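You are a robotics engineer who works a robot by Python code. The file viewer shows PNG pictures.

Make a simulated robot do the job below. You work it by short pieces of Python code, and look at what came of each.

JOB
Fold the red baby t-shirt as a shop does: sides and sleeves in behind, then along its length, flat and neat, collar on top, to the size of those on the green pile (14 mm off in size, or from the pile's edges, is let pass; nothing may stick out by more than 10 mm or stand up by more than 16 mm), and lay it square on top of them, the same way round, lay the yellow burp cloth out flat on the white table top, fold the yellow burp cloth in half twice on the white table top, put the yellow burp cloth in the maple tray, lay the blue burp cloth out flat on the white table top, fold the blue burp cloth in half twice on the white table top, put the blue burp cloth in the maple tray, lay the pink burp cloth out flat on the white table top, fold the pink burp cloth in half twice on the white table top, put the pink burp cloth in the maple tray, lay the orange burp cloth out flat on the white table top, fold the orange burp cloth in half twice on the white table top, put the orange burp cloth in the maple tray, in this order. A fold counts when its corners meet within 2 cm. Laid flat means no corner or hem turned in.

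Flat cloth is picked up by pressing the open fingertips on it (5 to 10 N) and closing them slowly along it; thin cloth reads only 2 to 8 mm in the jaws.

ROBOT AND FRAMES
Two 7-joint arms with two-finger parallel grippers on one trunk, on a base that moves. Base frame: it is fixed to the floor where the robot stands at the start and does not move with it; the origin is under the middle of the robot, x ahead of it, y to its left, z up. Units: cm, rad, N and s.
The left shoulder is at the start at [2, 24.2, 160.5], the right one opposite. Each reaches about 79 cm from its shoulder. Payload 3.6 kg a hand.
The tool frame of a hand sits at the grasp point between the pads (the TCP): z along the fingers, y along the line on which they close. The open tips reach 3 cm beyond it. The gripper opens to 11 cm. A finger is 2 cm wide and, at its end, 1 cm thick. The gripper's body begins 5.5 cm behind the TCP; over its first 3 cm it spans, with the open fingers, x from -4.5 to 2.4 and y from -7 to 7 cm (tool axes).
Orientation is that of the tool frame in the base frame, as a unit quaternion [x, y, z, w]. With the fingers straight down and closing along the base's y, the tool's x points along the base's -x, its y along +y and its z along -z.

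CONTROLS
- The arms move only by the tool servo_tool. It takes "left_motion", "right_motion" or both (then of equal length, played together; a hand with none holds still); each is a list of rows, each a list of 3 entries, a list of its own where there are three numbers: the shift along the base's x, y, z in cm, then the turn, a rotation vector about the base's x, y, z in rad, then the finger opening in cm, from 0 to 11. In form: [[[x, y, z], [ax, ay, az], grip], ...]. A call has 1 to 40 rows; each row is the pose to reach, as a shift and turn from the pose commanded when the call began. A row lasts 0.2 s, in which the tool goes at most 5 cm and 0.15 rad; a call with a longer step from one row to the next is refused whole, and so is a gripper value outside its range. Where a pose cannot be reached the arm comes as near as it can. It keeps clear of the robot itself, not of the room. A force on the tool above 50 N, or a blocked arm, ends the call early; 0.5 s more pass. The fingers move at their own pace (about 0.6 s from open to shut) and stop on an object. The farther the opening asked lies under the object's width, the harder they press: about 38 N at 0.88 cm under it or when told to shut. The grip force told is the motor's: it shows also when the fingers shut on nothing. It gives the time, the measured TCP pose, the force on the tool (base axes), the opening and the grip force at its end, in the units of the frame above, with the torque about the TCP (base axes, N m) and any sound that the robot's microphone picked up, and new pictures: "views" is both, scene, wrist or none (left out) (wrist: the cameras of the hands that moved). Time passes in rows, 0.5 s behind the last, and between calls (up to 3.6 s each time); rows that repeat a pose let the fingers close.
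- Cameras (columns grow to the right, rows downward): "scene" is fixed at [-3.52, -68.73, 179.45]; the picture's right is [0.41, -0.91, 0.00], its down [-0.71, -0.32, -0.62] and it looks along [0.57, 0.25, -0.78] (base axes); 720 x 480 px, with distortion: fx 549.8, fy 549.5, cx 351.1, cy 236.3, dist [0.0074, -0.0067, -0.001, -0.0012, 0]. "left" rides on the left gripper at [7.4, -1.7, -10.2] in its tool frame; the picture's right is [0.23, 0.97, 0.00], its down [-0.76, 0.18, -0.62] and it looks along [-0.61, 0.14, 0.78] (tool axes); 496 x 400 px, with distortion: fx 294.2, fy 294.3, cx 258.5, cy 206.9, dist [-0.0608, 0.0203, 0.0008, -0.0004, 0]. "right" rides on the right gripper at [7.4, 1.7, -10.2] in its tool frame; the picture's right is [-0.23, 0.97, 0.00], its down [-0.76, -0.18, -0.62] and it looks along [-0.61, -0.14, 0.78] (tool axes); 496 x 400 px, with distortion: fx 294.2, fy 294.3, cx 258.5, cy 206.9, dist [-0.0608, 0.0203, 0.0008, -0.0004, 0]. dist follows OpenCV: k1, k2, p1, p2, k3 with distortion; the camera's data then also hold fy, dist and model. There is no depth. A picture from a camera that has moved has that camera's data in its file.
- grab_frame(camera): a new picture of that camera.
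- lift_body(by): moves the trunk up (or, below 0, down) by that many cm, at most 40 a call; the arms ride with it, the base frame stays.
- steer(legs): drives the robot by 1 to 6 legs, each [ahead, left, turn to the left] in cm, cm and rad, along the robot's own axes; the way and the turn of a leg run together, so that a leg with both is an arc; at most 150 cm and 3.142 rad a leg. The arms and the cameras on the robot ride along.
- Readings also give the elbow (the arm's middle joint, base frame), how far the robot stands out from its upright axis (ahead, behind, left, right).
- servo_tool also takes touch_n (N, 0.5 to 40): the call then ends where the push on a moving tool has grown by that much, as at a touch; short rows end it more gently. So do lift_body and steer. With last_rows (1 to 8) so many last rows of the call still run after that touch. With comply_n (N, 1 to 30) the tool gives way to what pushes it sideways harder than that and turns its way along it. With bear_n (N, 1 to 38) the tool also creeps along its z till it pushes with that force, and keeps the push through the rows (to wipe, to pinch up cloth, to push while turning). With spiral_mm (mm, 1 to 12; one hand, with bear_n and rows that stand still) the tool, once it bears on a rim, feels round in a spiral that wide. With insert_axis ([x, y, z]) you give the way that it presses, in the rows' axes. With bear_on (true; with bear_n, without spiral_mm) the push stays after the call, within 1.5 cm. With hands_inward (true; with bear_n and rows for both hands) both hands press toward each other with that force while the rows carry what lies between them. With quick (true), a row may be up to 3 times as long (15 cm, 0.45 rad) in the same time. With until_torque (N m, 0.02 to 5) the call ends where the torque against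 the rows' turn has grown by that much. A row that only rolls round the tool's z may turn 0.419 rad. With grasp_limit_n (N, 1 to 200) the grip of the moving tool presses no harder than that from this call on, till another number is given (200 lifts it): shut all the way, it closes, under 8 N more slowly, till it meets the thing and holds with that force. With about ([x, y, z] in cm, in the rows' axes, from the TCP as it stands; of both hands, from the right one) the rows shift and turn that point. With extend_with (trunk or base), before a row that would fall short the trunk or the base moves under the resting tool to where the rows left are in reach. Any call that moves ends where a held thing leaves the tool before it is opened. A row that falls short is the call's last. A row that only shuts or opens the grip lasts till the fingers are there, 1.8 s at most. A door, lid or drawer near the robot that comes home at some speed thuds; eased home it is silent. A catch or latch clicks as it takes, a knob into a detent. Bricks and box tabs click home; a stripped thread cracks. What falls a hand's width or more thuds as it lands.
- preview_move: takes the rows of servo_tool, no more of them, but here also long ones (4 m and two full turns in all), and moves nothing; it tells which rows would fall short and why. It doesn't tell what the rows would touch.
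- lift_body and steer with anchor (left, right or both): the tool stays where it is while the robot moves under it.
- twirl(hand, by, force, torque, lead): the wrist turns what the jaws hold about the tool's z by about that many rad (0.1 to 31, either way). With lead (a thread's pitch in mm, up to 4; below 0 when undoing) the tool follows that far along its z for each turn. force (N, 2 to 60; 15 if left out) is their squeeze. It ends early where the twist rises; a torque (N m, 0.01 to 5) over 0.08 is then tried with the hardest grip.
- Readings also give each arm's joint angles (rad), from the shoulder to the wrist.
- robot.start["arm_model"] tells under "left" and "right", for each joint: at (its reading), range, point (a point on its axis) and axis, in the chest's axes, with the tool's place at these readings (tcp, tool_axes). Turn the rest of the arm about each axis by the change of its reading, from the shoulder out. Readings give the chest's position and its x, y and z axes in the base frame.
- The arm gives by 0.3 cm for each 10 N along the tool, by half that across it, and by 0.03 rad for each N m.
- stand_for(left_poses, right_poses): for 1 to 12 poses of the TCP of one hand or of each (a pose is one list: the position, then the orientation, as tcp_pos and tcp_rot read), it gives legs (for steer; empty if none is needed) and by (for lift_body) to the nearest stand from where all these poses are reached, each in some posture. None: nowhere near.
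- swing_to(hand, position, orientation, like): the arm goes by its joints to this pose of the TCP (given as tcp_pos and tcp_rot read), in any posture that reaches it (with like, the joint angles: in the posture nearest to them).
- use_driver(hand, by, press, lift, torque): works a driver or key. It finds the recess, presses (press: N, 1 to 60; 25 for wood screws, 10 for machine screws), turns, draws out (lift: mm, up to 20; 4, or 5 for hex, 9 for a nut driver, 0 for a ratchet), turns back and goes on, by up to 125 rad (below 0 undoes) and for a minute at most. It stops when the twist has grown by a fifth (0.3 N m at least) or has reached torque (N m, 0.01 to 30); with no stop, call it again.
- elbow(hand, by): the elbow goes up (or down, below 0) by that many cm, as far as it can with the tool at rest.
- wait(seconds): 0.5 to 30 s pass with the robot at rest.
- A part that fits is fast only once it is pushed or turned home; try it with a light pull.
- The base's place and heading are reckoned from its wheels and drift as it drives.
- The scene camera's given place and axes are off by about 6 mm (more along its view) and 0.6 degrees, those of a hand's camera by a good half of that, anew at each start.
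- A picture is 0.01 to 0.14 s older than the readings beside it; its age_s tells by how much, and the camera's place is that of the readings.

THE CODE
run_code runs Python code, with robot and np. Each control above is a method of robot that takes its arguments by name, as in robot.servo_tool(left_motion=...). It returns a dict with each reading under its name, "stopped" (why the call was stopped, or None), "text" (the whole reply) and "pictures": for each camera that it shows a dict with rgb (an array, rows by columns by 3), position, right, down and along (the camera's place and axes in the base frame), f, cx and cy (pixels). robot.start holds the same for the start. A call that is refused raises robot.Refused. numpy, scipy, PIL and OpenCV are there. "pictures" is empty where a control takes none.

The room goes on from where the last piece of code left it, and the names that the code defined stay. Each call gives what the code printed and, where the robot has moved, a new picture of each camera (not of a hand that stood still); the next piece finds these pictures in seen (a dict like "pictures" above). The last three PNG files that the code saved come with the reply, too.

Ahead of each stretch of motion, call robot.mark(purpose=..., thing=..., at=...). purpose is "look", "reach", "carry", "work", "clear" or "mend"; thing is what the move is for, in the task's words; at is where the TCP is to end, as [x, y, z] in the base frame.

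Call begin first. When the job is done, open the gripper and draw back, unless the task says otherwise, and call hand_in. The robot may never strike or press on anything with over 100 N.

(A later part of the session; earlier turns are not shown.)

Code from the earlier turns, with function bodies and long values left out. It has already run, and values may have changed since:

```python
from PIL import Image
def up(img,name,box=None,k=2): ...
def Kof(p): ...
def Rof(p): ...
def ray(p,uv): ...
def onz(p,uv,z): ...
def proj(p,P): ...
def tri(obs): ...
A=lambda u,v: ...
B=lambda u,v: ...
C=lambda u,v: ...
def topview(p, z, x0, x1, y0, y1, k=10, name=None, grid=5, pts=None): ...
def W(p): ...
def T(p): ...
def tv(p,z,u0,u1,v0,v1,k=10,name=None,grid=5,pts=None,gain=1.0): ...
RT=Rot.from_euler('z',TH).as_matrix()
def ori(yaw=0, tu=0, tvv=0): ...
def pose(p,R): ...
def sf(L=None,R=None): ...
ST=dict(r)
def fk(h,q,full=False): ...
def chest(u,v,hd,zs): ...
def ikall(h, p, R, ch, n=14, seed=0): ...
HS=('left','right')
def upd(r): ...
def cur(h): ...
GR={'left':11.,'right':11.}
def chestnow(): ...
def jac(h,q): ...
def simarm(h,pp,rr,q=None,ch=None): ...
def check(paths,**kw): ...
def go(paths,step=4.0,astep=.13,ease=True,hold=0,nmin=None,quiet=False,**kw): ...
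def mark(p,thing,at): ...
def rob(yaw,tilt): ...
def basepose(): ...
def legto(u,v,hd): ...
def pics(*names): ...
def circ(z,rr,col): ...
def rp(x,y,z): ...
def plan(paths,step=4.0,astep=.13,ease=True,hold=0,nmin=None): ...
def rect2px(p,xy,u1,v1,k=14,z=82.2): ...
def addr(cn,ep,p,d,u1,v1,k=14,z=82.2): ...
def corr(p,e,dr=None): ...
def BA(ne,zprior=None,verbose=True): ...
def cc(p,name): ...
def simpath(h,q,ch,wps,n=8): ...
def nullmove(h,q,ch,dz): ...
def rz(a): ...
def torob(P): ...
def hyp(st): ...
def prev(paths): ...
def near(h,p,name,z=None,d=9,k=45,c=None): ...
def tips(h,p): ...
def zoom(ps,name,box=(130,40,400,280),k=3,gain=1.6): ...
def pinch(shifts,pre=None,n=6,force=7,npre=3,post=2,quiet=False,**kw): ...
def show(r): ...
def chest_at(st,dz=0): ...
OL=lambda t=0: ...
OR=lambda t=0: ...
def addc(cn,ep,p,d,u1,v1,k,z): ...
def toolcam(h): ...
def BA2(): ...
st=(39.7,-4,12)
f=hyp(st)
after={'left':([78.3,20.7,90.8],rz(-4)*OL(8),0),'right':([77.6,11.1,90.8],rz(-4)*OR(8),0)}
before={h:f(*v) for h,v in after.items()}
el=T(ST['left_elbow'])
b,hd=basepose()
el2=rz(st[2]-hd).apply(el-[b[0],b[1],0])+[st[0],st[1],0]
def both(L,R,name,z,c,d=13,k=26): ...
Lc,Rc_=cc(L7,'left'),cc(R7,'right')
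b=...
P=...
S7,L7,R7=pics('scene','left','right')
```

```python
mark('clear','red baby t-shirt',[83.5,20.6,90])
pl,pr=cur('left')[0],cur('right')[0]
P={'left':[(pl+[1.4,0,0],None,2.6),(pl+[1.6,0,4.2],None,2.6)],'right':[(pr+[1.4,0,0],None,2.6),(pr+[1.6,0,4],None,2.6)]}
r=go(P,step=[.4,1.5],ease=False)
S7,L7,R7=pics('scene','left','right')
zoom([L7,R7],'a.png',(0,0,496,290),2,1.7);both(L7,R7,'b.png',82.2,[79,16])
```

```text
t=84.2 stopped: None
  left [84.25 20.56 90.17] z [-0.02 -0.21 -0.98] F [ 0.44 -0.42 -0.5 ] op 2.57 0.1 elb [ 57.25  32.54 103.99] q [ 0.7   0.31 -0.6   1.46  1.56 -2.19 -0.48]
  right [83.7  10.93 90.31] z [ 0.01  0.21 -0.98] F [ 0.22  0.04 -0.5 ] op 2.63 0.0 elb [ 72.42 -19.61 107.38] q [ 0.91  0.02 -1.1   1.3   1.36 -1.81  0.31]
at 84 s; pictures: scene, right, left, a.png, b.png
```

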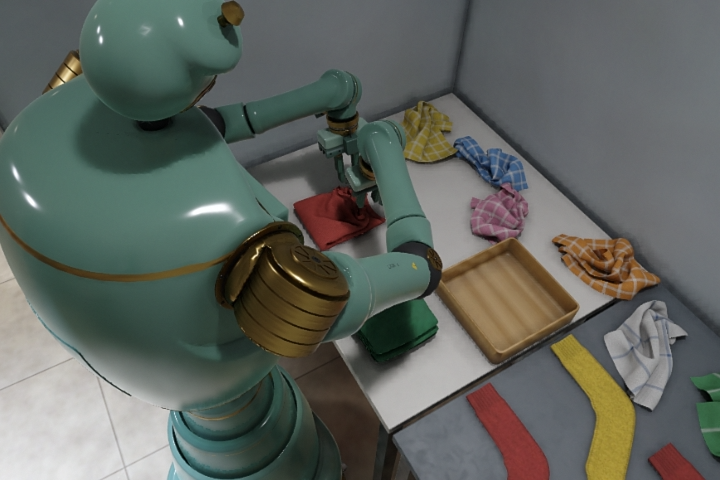

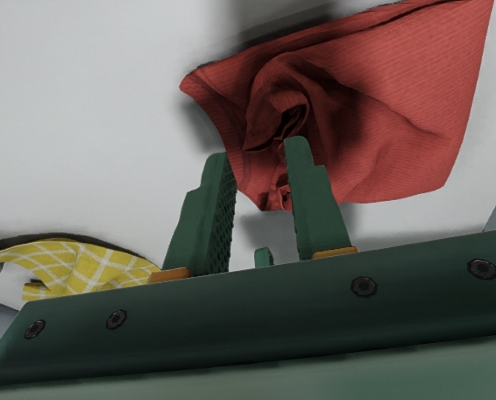

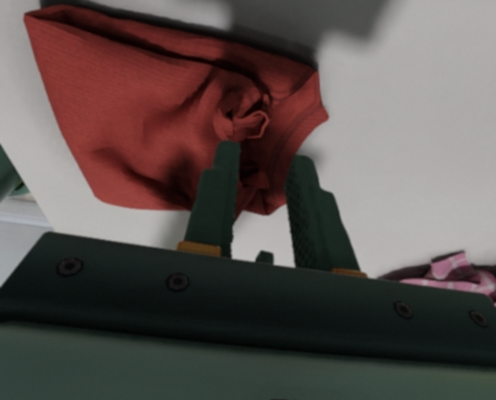

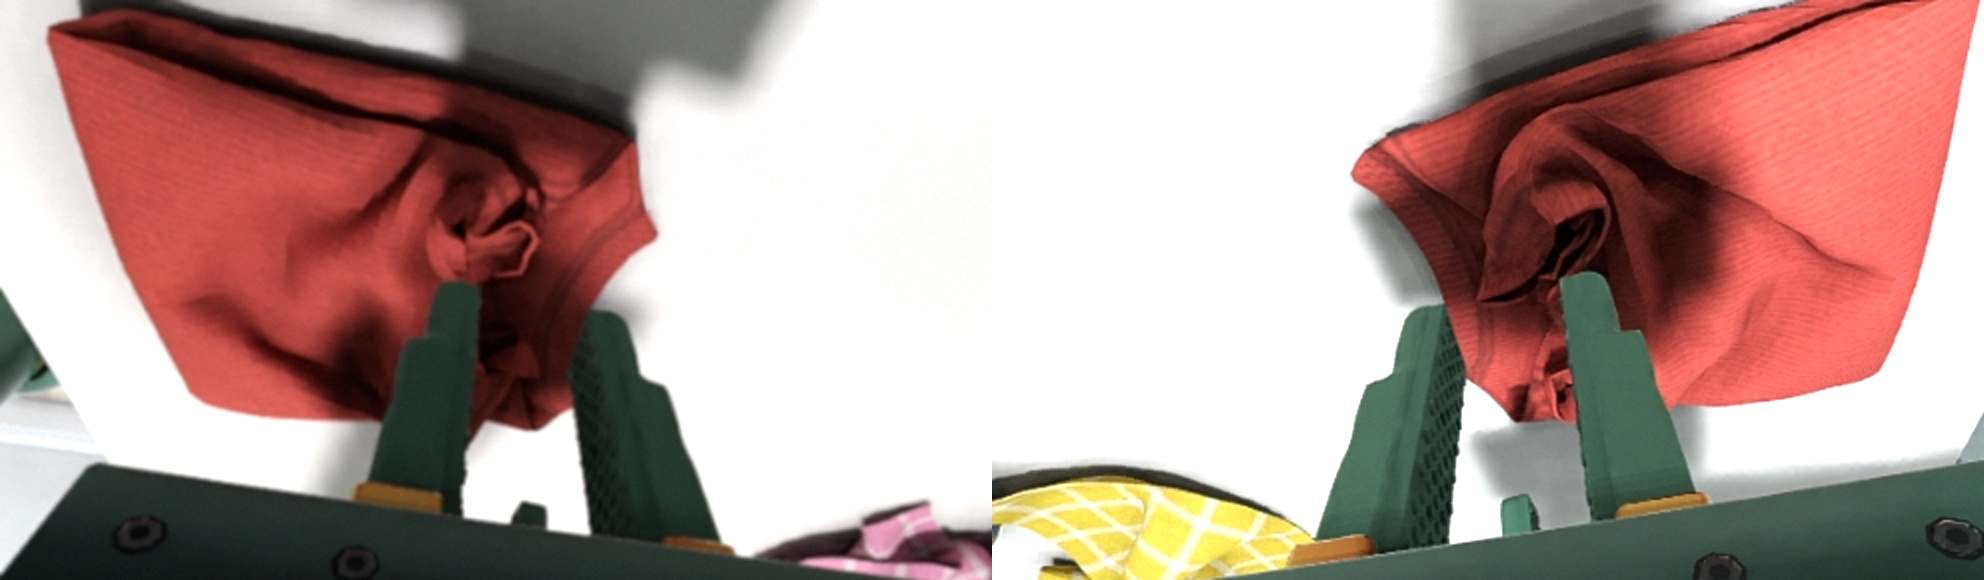

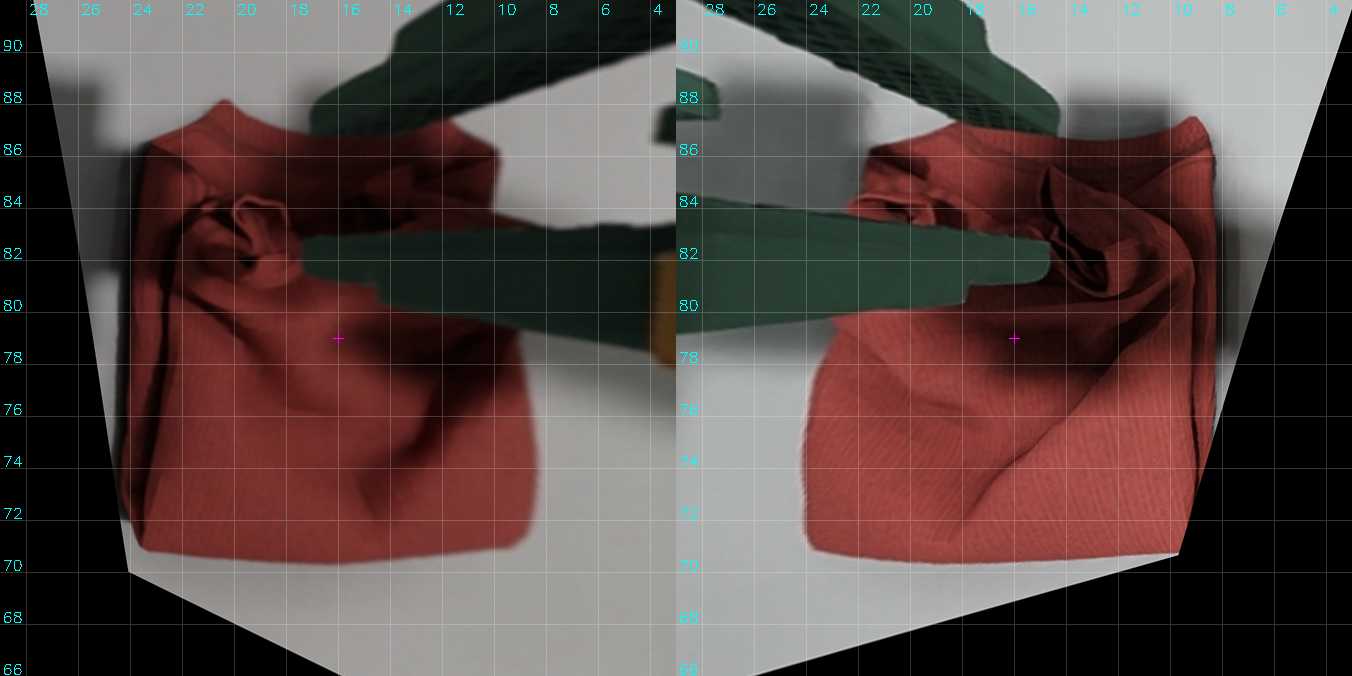

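```python
mark('work','red baby t-shirt',[87.3,20.3,85.2])
oL=rz(-3)*ori(-90,0,-13);oR=rz(-3)*ori(90,0,13)
P={'left':[([79.0,20.3,89.8],oL,.6),([77.6,20.3,86.2],oL,.4),([81,20.4,85.7],oL,.4),([87.0,20.5,85.2],oL,.4),([87.8,20.5,88.5],oL,.4)],
   'right':[([78.5,11.3,89.8],oR,.6),([77.1,11.3,86.2],oR,.4),([80.5,11.2,85.7],oR,.4),([86.5,11.0,85.2],oR,.4),([87.3,11.0,88.5],oR,.4)]}
check(P,step=[2.5,1.8,1,1,1.8])
r=go(P,step=[2.5,1.8,1,1,1.8],ease=False)
S7,L7,R7=pics('scene','left','right')
zoom([L7,R7],'a.png',(0,0,496,290),2,1.7);both(L7,R7,'b.png',81.8,[81,16])
```

```text
18 rows: every row is in reach
  left q_end [ 0.77  0.21 -0.56  1.21  1.43 -2.07 -0.66] elbow end [ 59.63  30.09 105.08] max v 34.7 min z 101.1 err 0.0
  right q_end [ 0.94 -0.02 -1.08  1.09  1.32 -1.67  0.1 ] elbow end [ 72.72 -18.37 108.25] max v -18.1 min z 104.1 err 0.0
t=88.6 stopped: None
  left [87.89 20.42 88.68] z [-0.01 -0.23 -0.97] F [ 0.34 -0.12 -0.3 ] op 0.32 0.0 elb [ 59.41  30.53 105.43] q [ 0.77  0.23 -0.58  1.22  1.45 -2.06 -0.66]
  right [87.45 11.32 88.37] z [ 0.01  0.22 -0.97] F [ 0.08 -0.44 -0.1 ] op 0.3 0.1 elb [ 72.5  -18.07 108.39] q [ 0.95 -0.04 -1.08  1.07  1.32 -1.67  0.09]
at 89 s; pictures: scene, right, left, a.png, b.png
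```

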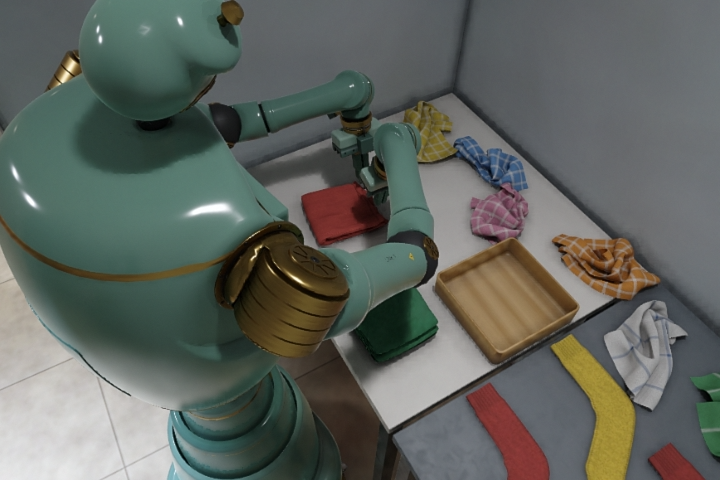

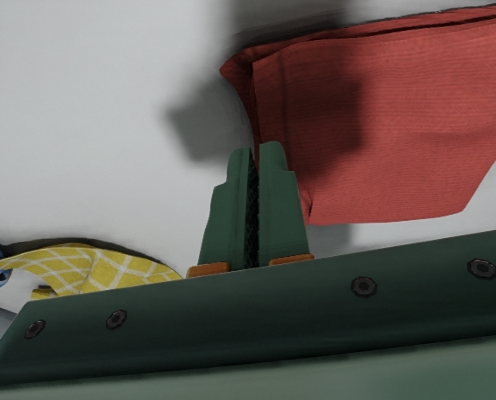

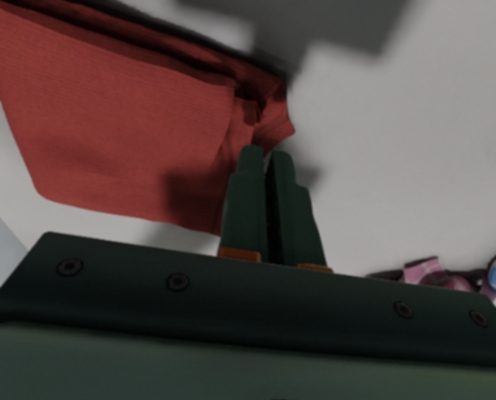

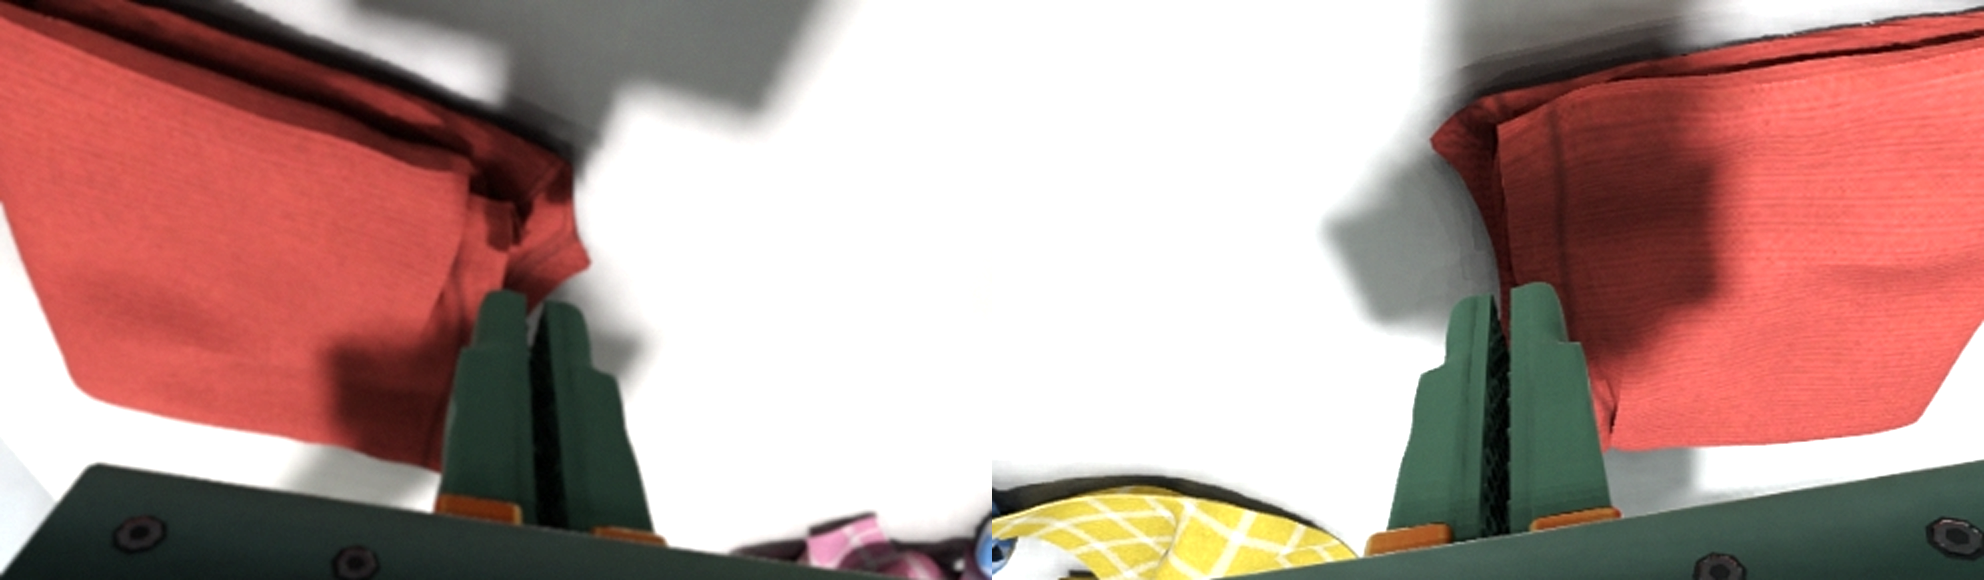

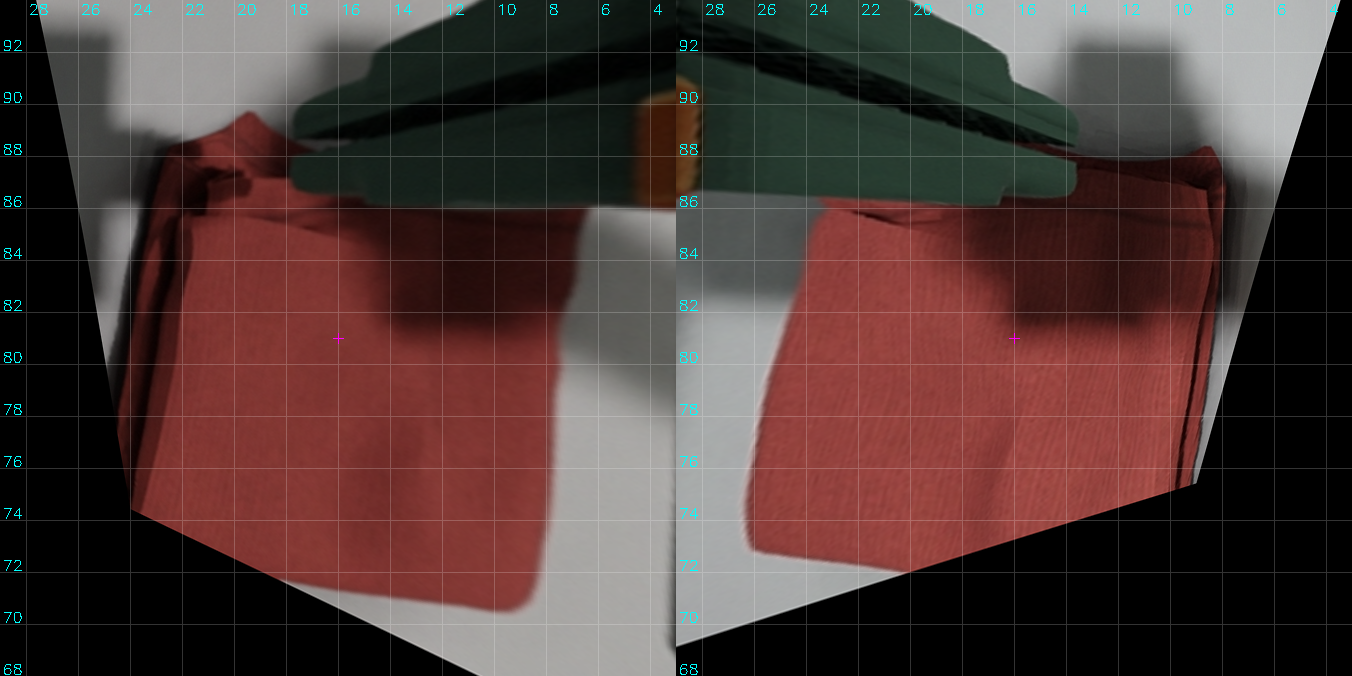

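```python
Lc,Rc_,Sc=cc(L7,'left'),cc(R7,'right'),cc(S7,'scene')
up(S7['rgb'],'a.png',(290,165,410,260),9)
zoom([L7,R7],'b.png',(190,30,340,240),5,2.2)
tv(Sc,82,66,94,2,30,25,'c.png',grid=2,gain=1.3)
for n,c_,uv,z in [('neckL',Lc,(294,131),80.3),('shL',Lc,(285,83),80.6),('neckR',Rc_,(220,68),80.4),('hemR',Rc_,(253,63),81.6)]: print(n,T(onz(c_,uv,z)))
X,e=tri([(Lc,(235,88)),(Rc_,(310,222))]);print(T(X),e)
```

```text
neckL [90.01 18.38 80.3 ]
shL [88.53 21.79 80.6 ]
neckR [88.56  9.   80.4 ]
hemR [86.65  8.73 81.6 ]
[85.79 22.   82.53] [np.float64(0.06), np.float64(0.06)]
at 89 s; pictures: a.png, b.png, c.png
```

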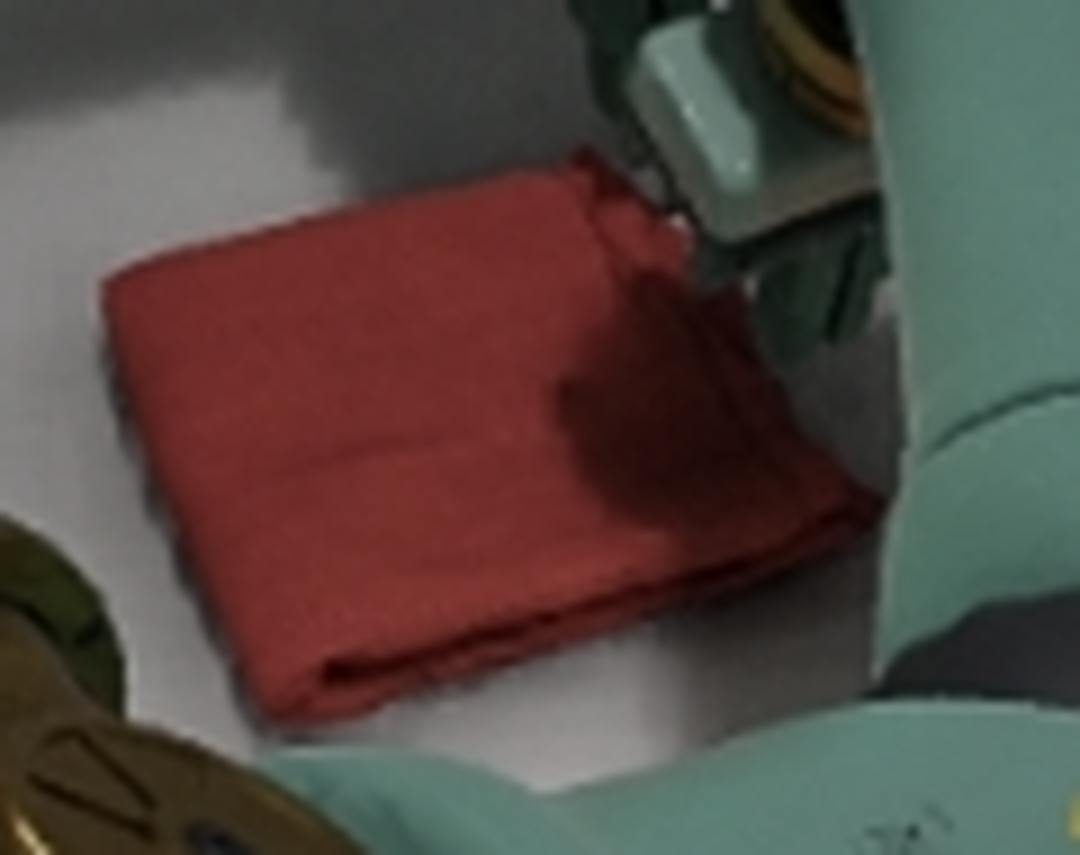

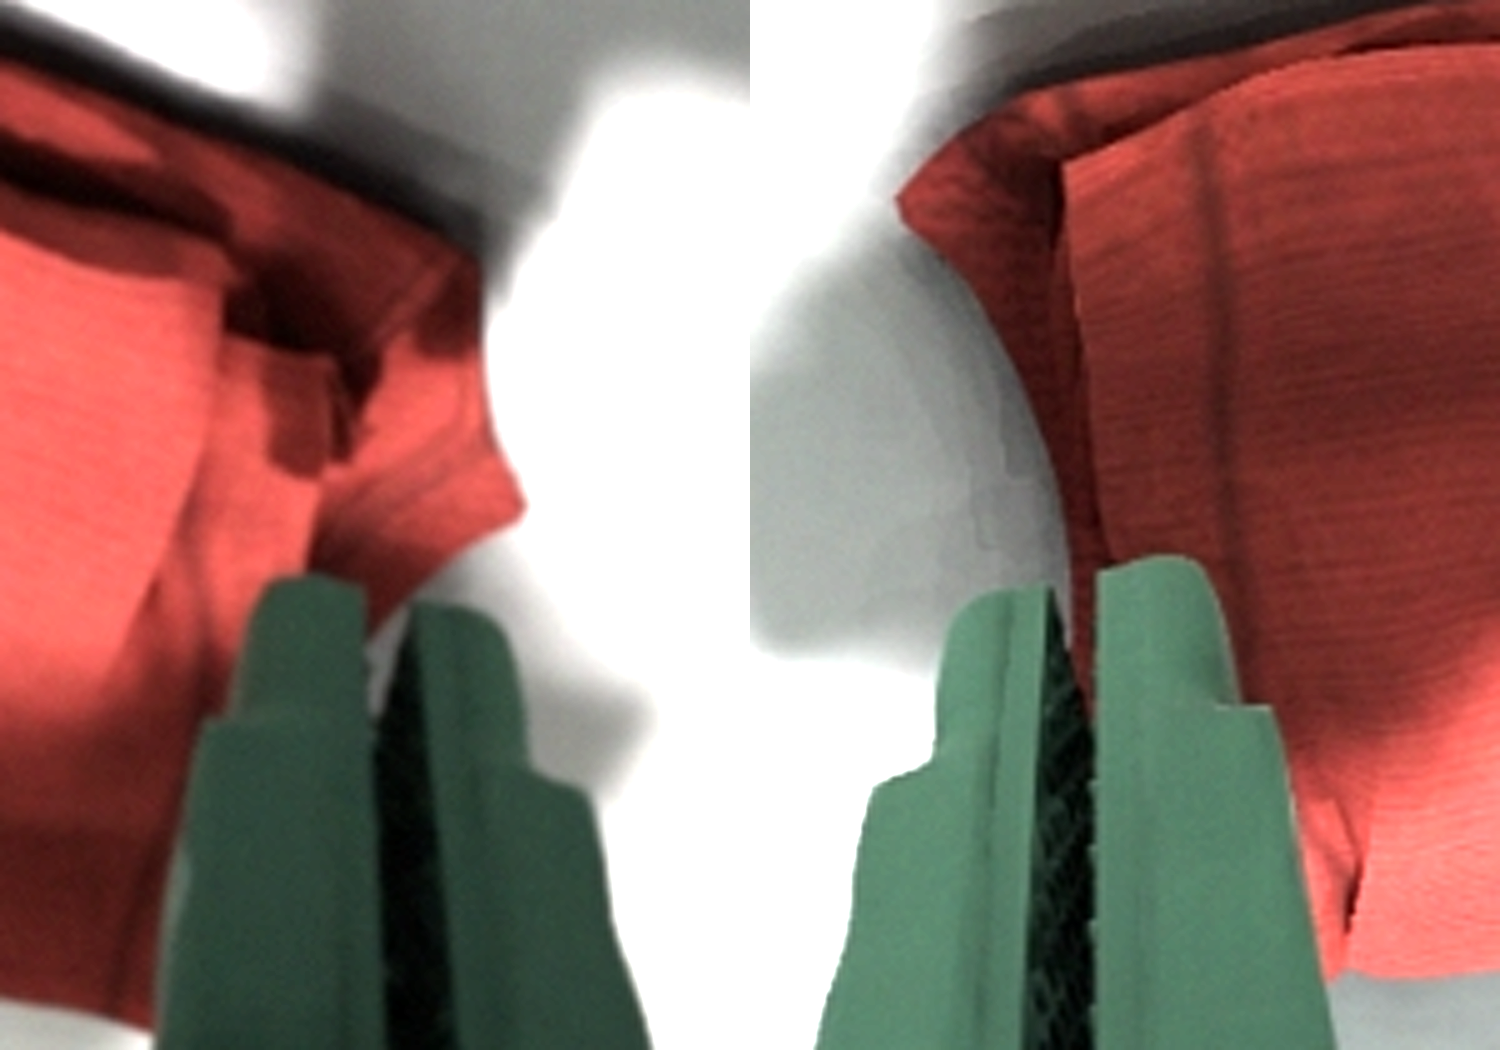

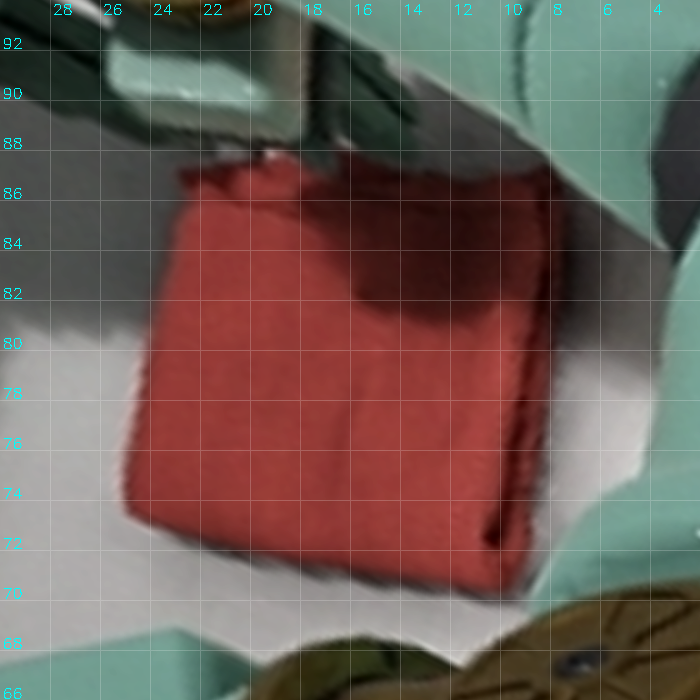

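```python
PA=-8.5;Rp_=rz(PA)
def tcp_from_tip(tip,R): return np.array(tip,float)-3*T(R.apply([0,0,1]))
oL=Rp_*ori(-90,-12,-7);oR=Rp_*ori(90,-12,12)
def pk(a,b,z): return rz(-8).apply([a,b,z])
tL=tcp_from_tip(pk(84.35,31.6,82.6),oL);tR=tcp_from_tip(pk(84.4,22.3,82.2),oR);print(tL,tR)
P={'left':[(tL+[0,0,2.2],oL,5.3),(tL,oL,5.3)],'right':[(tR+[0,0,2.2],oR,4.9),(tR,oR,4.9)]}
check(P,step=[1.5,1])
```

```text
[88.6  19.82 85.51] [87.2   9.63 85.07]
7 rows: every row is in reach
  left q_end [ 0.96  0.05 -0.7   0.74  1.38 -2.07 -0.81] elbow end [ 64.66  25.73 109.09] max v 29.9 min z 105.8 err 0.0
  right q_end [ 0.95 -0.08 -1.    0.82  1.45 -1.65 -0.02] elbow end [ 72.39 -16.76 108.57] max v -16.8 min z 108.4 err 0.0
at 89 s; pictures: scene
```

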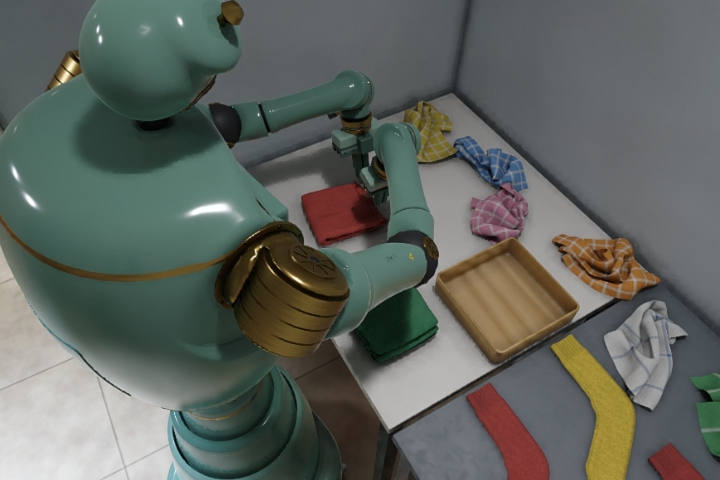

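```python
mark('reach','red baby t-shirt',tL-[0,0,1.6])
r=go(P,step=[1.5,1],quiet=True)
rows={h+'_motion':[[[0,0,-.5],[0,0,0],GR[h]],[[0,0,-1.0],[0,0,0],GR[h]]]+[[[0,0,-1.2],[0,0,0],GR[h]]]*3 for h in HS}
r=upd(robot.servo_tool(**rows,bear_n=9,bear_on=True,views='none'));show(r)
def tipinfo(h):
    p,R,g=cur(h);M=RT.T@R.as_matrix();g=ST[h+'_opening']
    print(h,'pad low edges',[ (p+M@[x,sg*g/2,3]).round(2).tolist() for sg in(1,-1) for x in(1,-1)])
tipinfo('left');tipinfo('right')
L7,R7=pics('left','right');zoom([L7,R7],'a.png',(130,30,400,260),3,2.2)
```

```text
t=92.4 stopped: None
  left [88.15 19.83 83.69] z [-0.21 -0.09 -0.97] F [-5.72  0.   11.9 ] op 5.24 0.1 elb [ 64.62  24.88 108.95] q [ 0.95  0.04 -0.71  0.67  1.33 -1.98 -0.89]
  right [86.96  9.39 83.73] z [-0.15  0.23 -0.96] F [-1.78 -2.81 11.2 ] op 4.84 0.0 elb [ 71.65 -16.77 108.14] q [ 0.93 -0.1  -1.01  0.78  1.41 -1.59 -0.08]
left pad low edges [[90.18, 20.15, 80.14], [89.92, 18.18, 80.37], [85.11, 20.95, 81.17], [84.85, 18.99, 81.41]]
right pad low edges [[83.99, 9.42, 81.08], [84.3, 11.35, 81.5], [88.71, 8.84, 80.2], [89.03, 10.77, 80.62]]
at 92 s; pictures: scene, right, left, a.png
```

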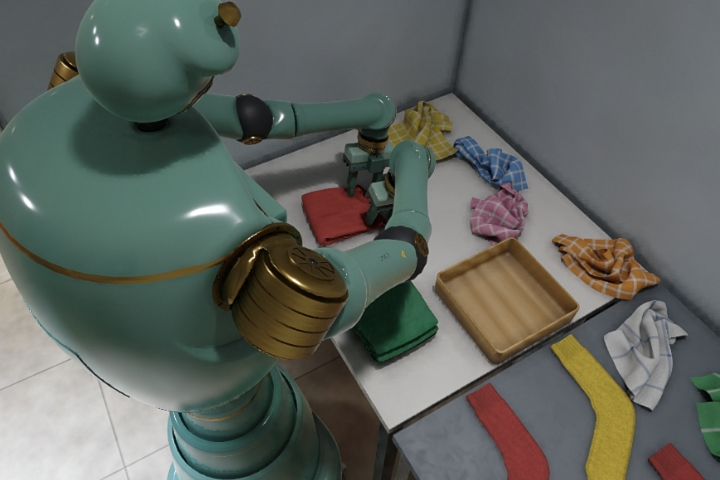

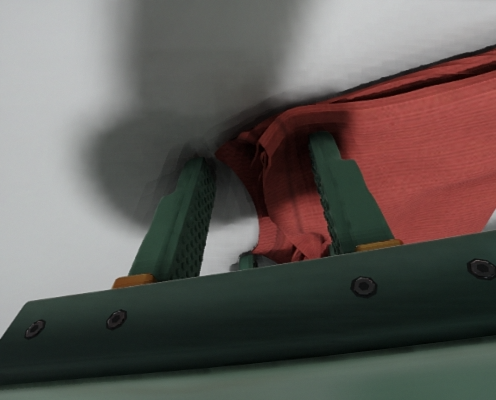

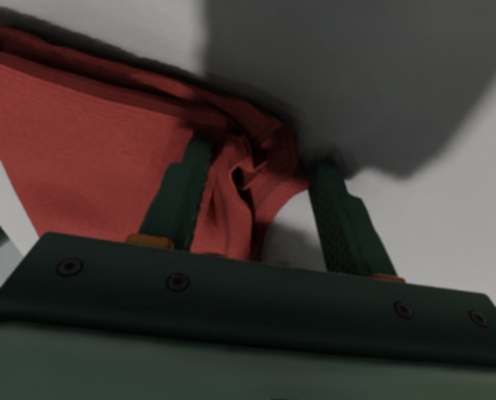

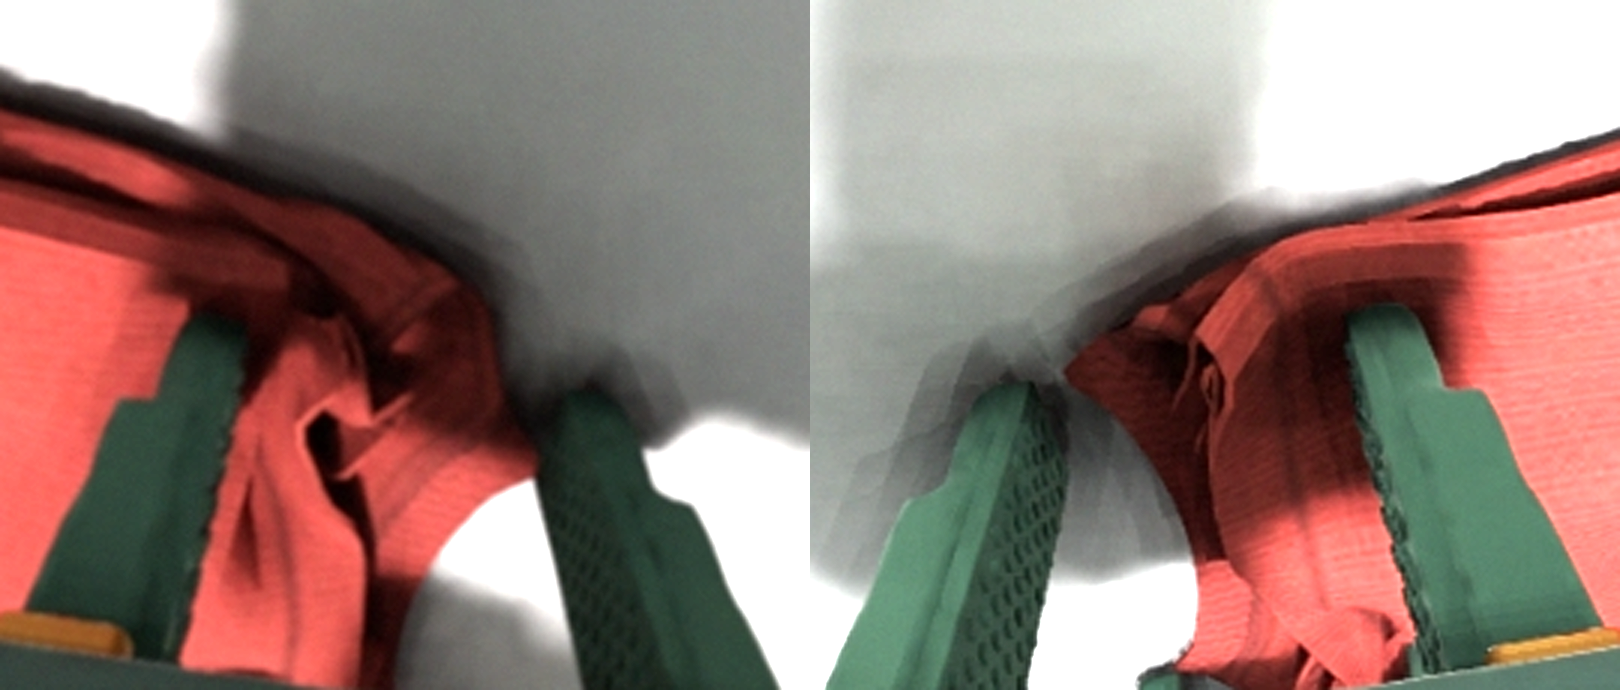

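```python
mark('carry','red baby t-shirt',[79,-5,88])
av=rz(-8).apply([1,0,0])
def closeto(g1,n,frac=.9,force=9,hold=0,**kw):
    rows={}
    for h in HS:
        g0=GR[h];rw=[]
        for i in range(1,n+1):
            g=g0+(g1-g0)*i/n
            rw.append([list(map(float,W(-av*frac*(g0-max(g,.8))/2))),[0,0,0],float(g)])
        rows[h+'_motion']=rw+[rw[-1]]*hold;GR[h]=g1
    r=upd(robot.servo_tool(**rows,bear_n=force,views='none',**kw));show(r);return r
r=closeto(2.6,7,bear_on=True)
tipinfo('left');tipinfo('right')
L7,R7=pics('left','right');zoom([L7,R7],'a.png',(130,30,400,260),3,2.2)
```

```text
t=94.2 stopped: None
  left [87.1  19.9  83.37] z [-0.22 -0.08 -0.97] F [ 3.14 -0.54  6.9 ] op 2.6 0.1 elb [ 63.25  26.13 107.9 ] q [ 0.9   0.07 -0.7   0.78  1.36 -2.04 -0.82]
  right [86.25  9.6  83.49] z [-0.16  0.24 -0.96] F [ 2.73 -1.34  7.4 ] op 2.66 2.0 elb [ 71.7  -16.91 107.9 ] q [ 0.91 -0.08 -1.01  0.83  1.41 -1.61 -0.04]
left pad low edges [[87.82, 20.43, 80.07], [87.55, 18.46, 80.3], [85.31, 20.84, 80.61], [85.04, 18.87, 80.85]]
right pad low edges [[84.3, 9.5, 80.67], [84.63, 11.43, 81.09], [86.89, 9.18, 80.15], [87.21, 11.11, 80.57]]
at 94 s; pictures: scene, right, left, a.png
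```

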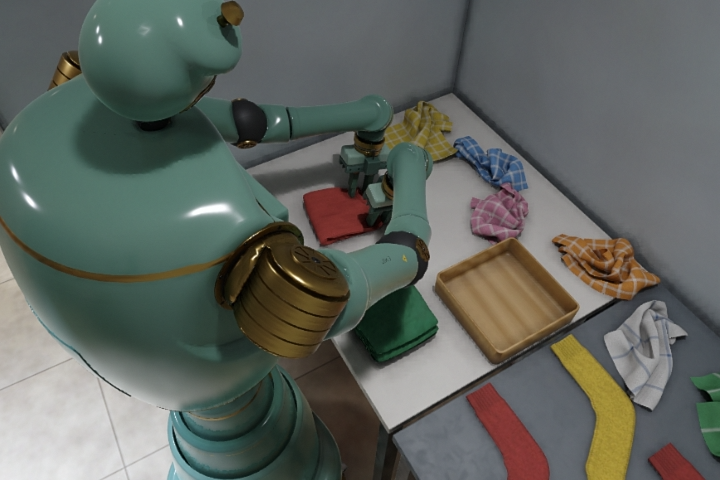

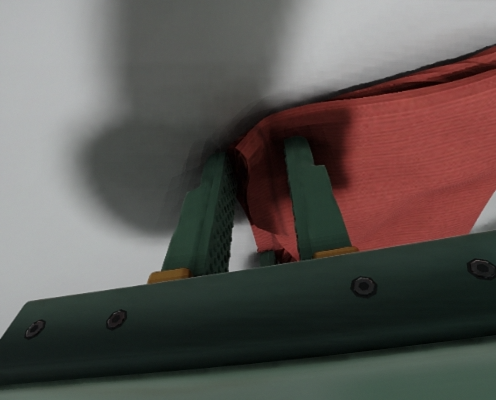

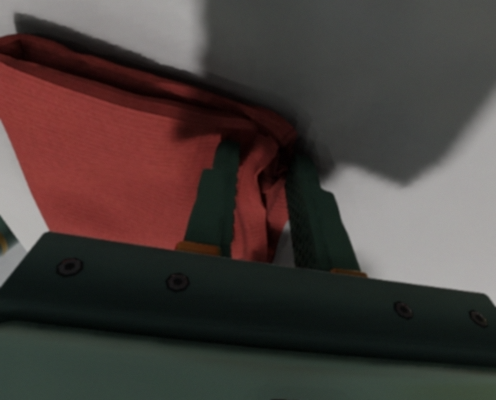

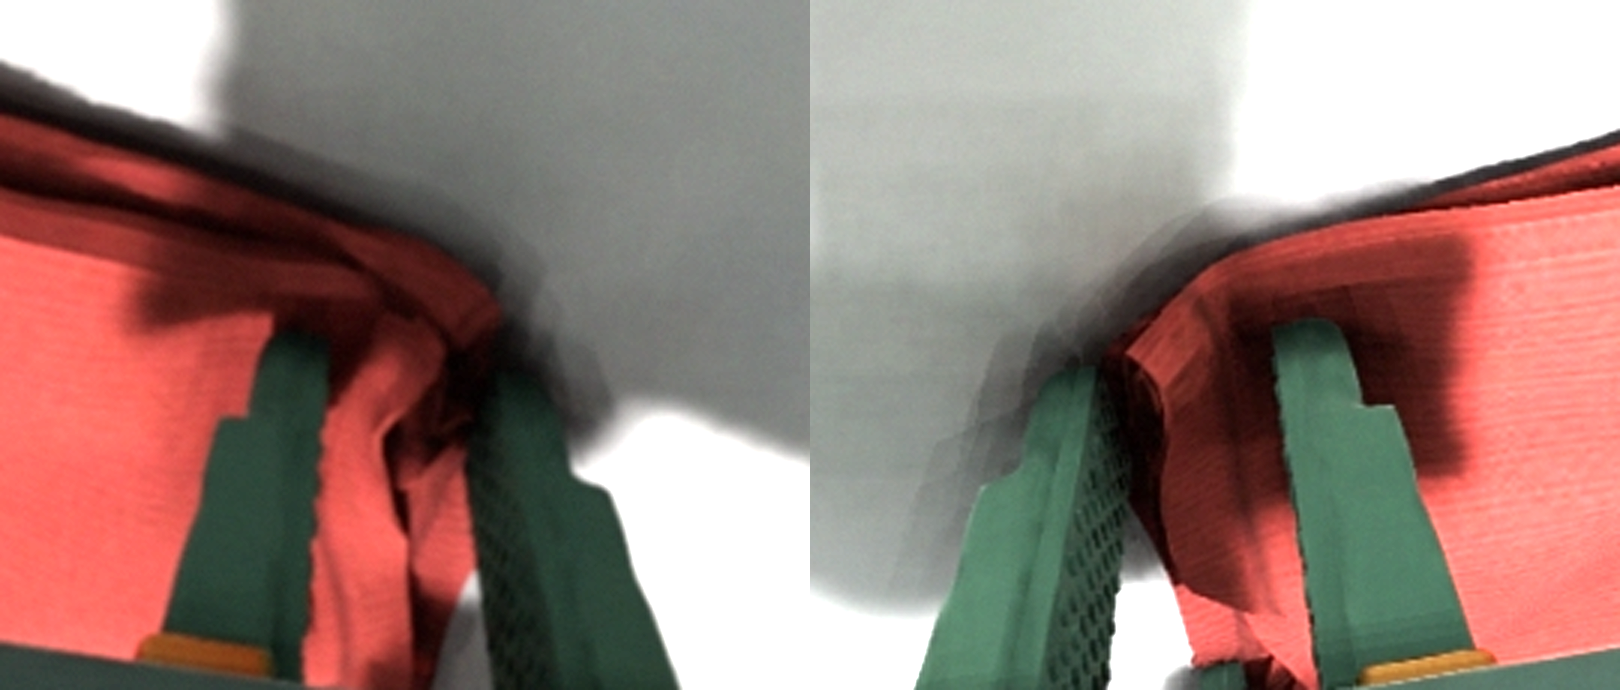

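```python
r=closeto(0,6,hold=2)
L7,R7=pics('left','right');zoom([L7,R7],'a.png',(130,30,400,260),3,2.2)
pl,pr=cur('left')[0],cur('right')[0]
P={'left':[(pl-av*1.5+[0,0,5.5],Rp_*ori(-90,0,-8),0)],'right':[(pr-av*1.3+[0,0,5.4],Rp_*ori(90,0,11),0)]}
r=go(P,step=1.5)
S7,L7,R7=pics('scene','left','right');zoom([L7,R7],'b.png',(0,0,496,290),2,2.0);up(S7['rgb'],'c.png',(290,155,410,260),8)
```

```text
t=101.1 stopped: None
  left [86.35 19.93 83.63] z [-0.22 -0.09 -0.97] F [ 1.31 -1.27  9.8 ] op 0.74 10.2 elb [ 62.45  26.96 106.92] q [ 0.86  0.1  -0.7   0.87  1.38 -2.08 -0.78]
  right [85.33  9.74 83.68] z [-0.17  0.24 -0.96] F [2.44 0.06 9.6 ] op 0.66 12.6 elb [ 71.32 -17.29 107.49] q [ 0.9  -0.07 -1.02  0.88  1.41 -1.63 -0.01]
t=102.8 stopped: None
  left [84.75 20.3  88.76] z [-0.02 -0.14 -0.99] F [-0.6  0.3  0. ] op 0.65 6.6 elb [ 57.53  31.43 104.64] q [ 0.71  0.28 -0.65  1.41  1.47 -2.17 -0.57]
  right [83.96  9.79 88.69] z [ 0.02  0.19 -0.98] F [-1.17  1.25  0.8 ] op 0.44 37.5 elb [ 71.78 -20.24 106.8 ] q [ 0.88  0.03 -1.1   1.29  1.31 -1.79  0.36]
at 103 s; pictures: scene, right, left, a.png, b.png, c.png
```

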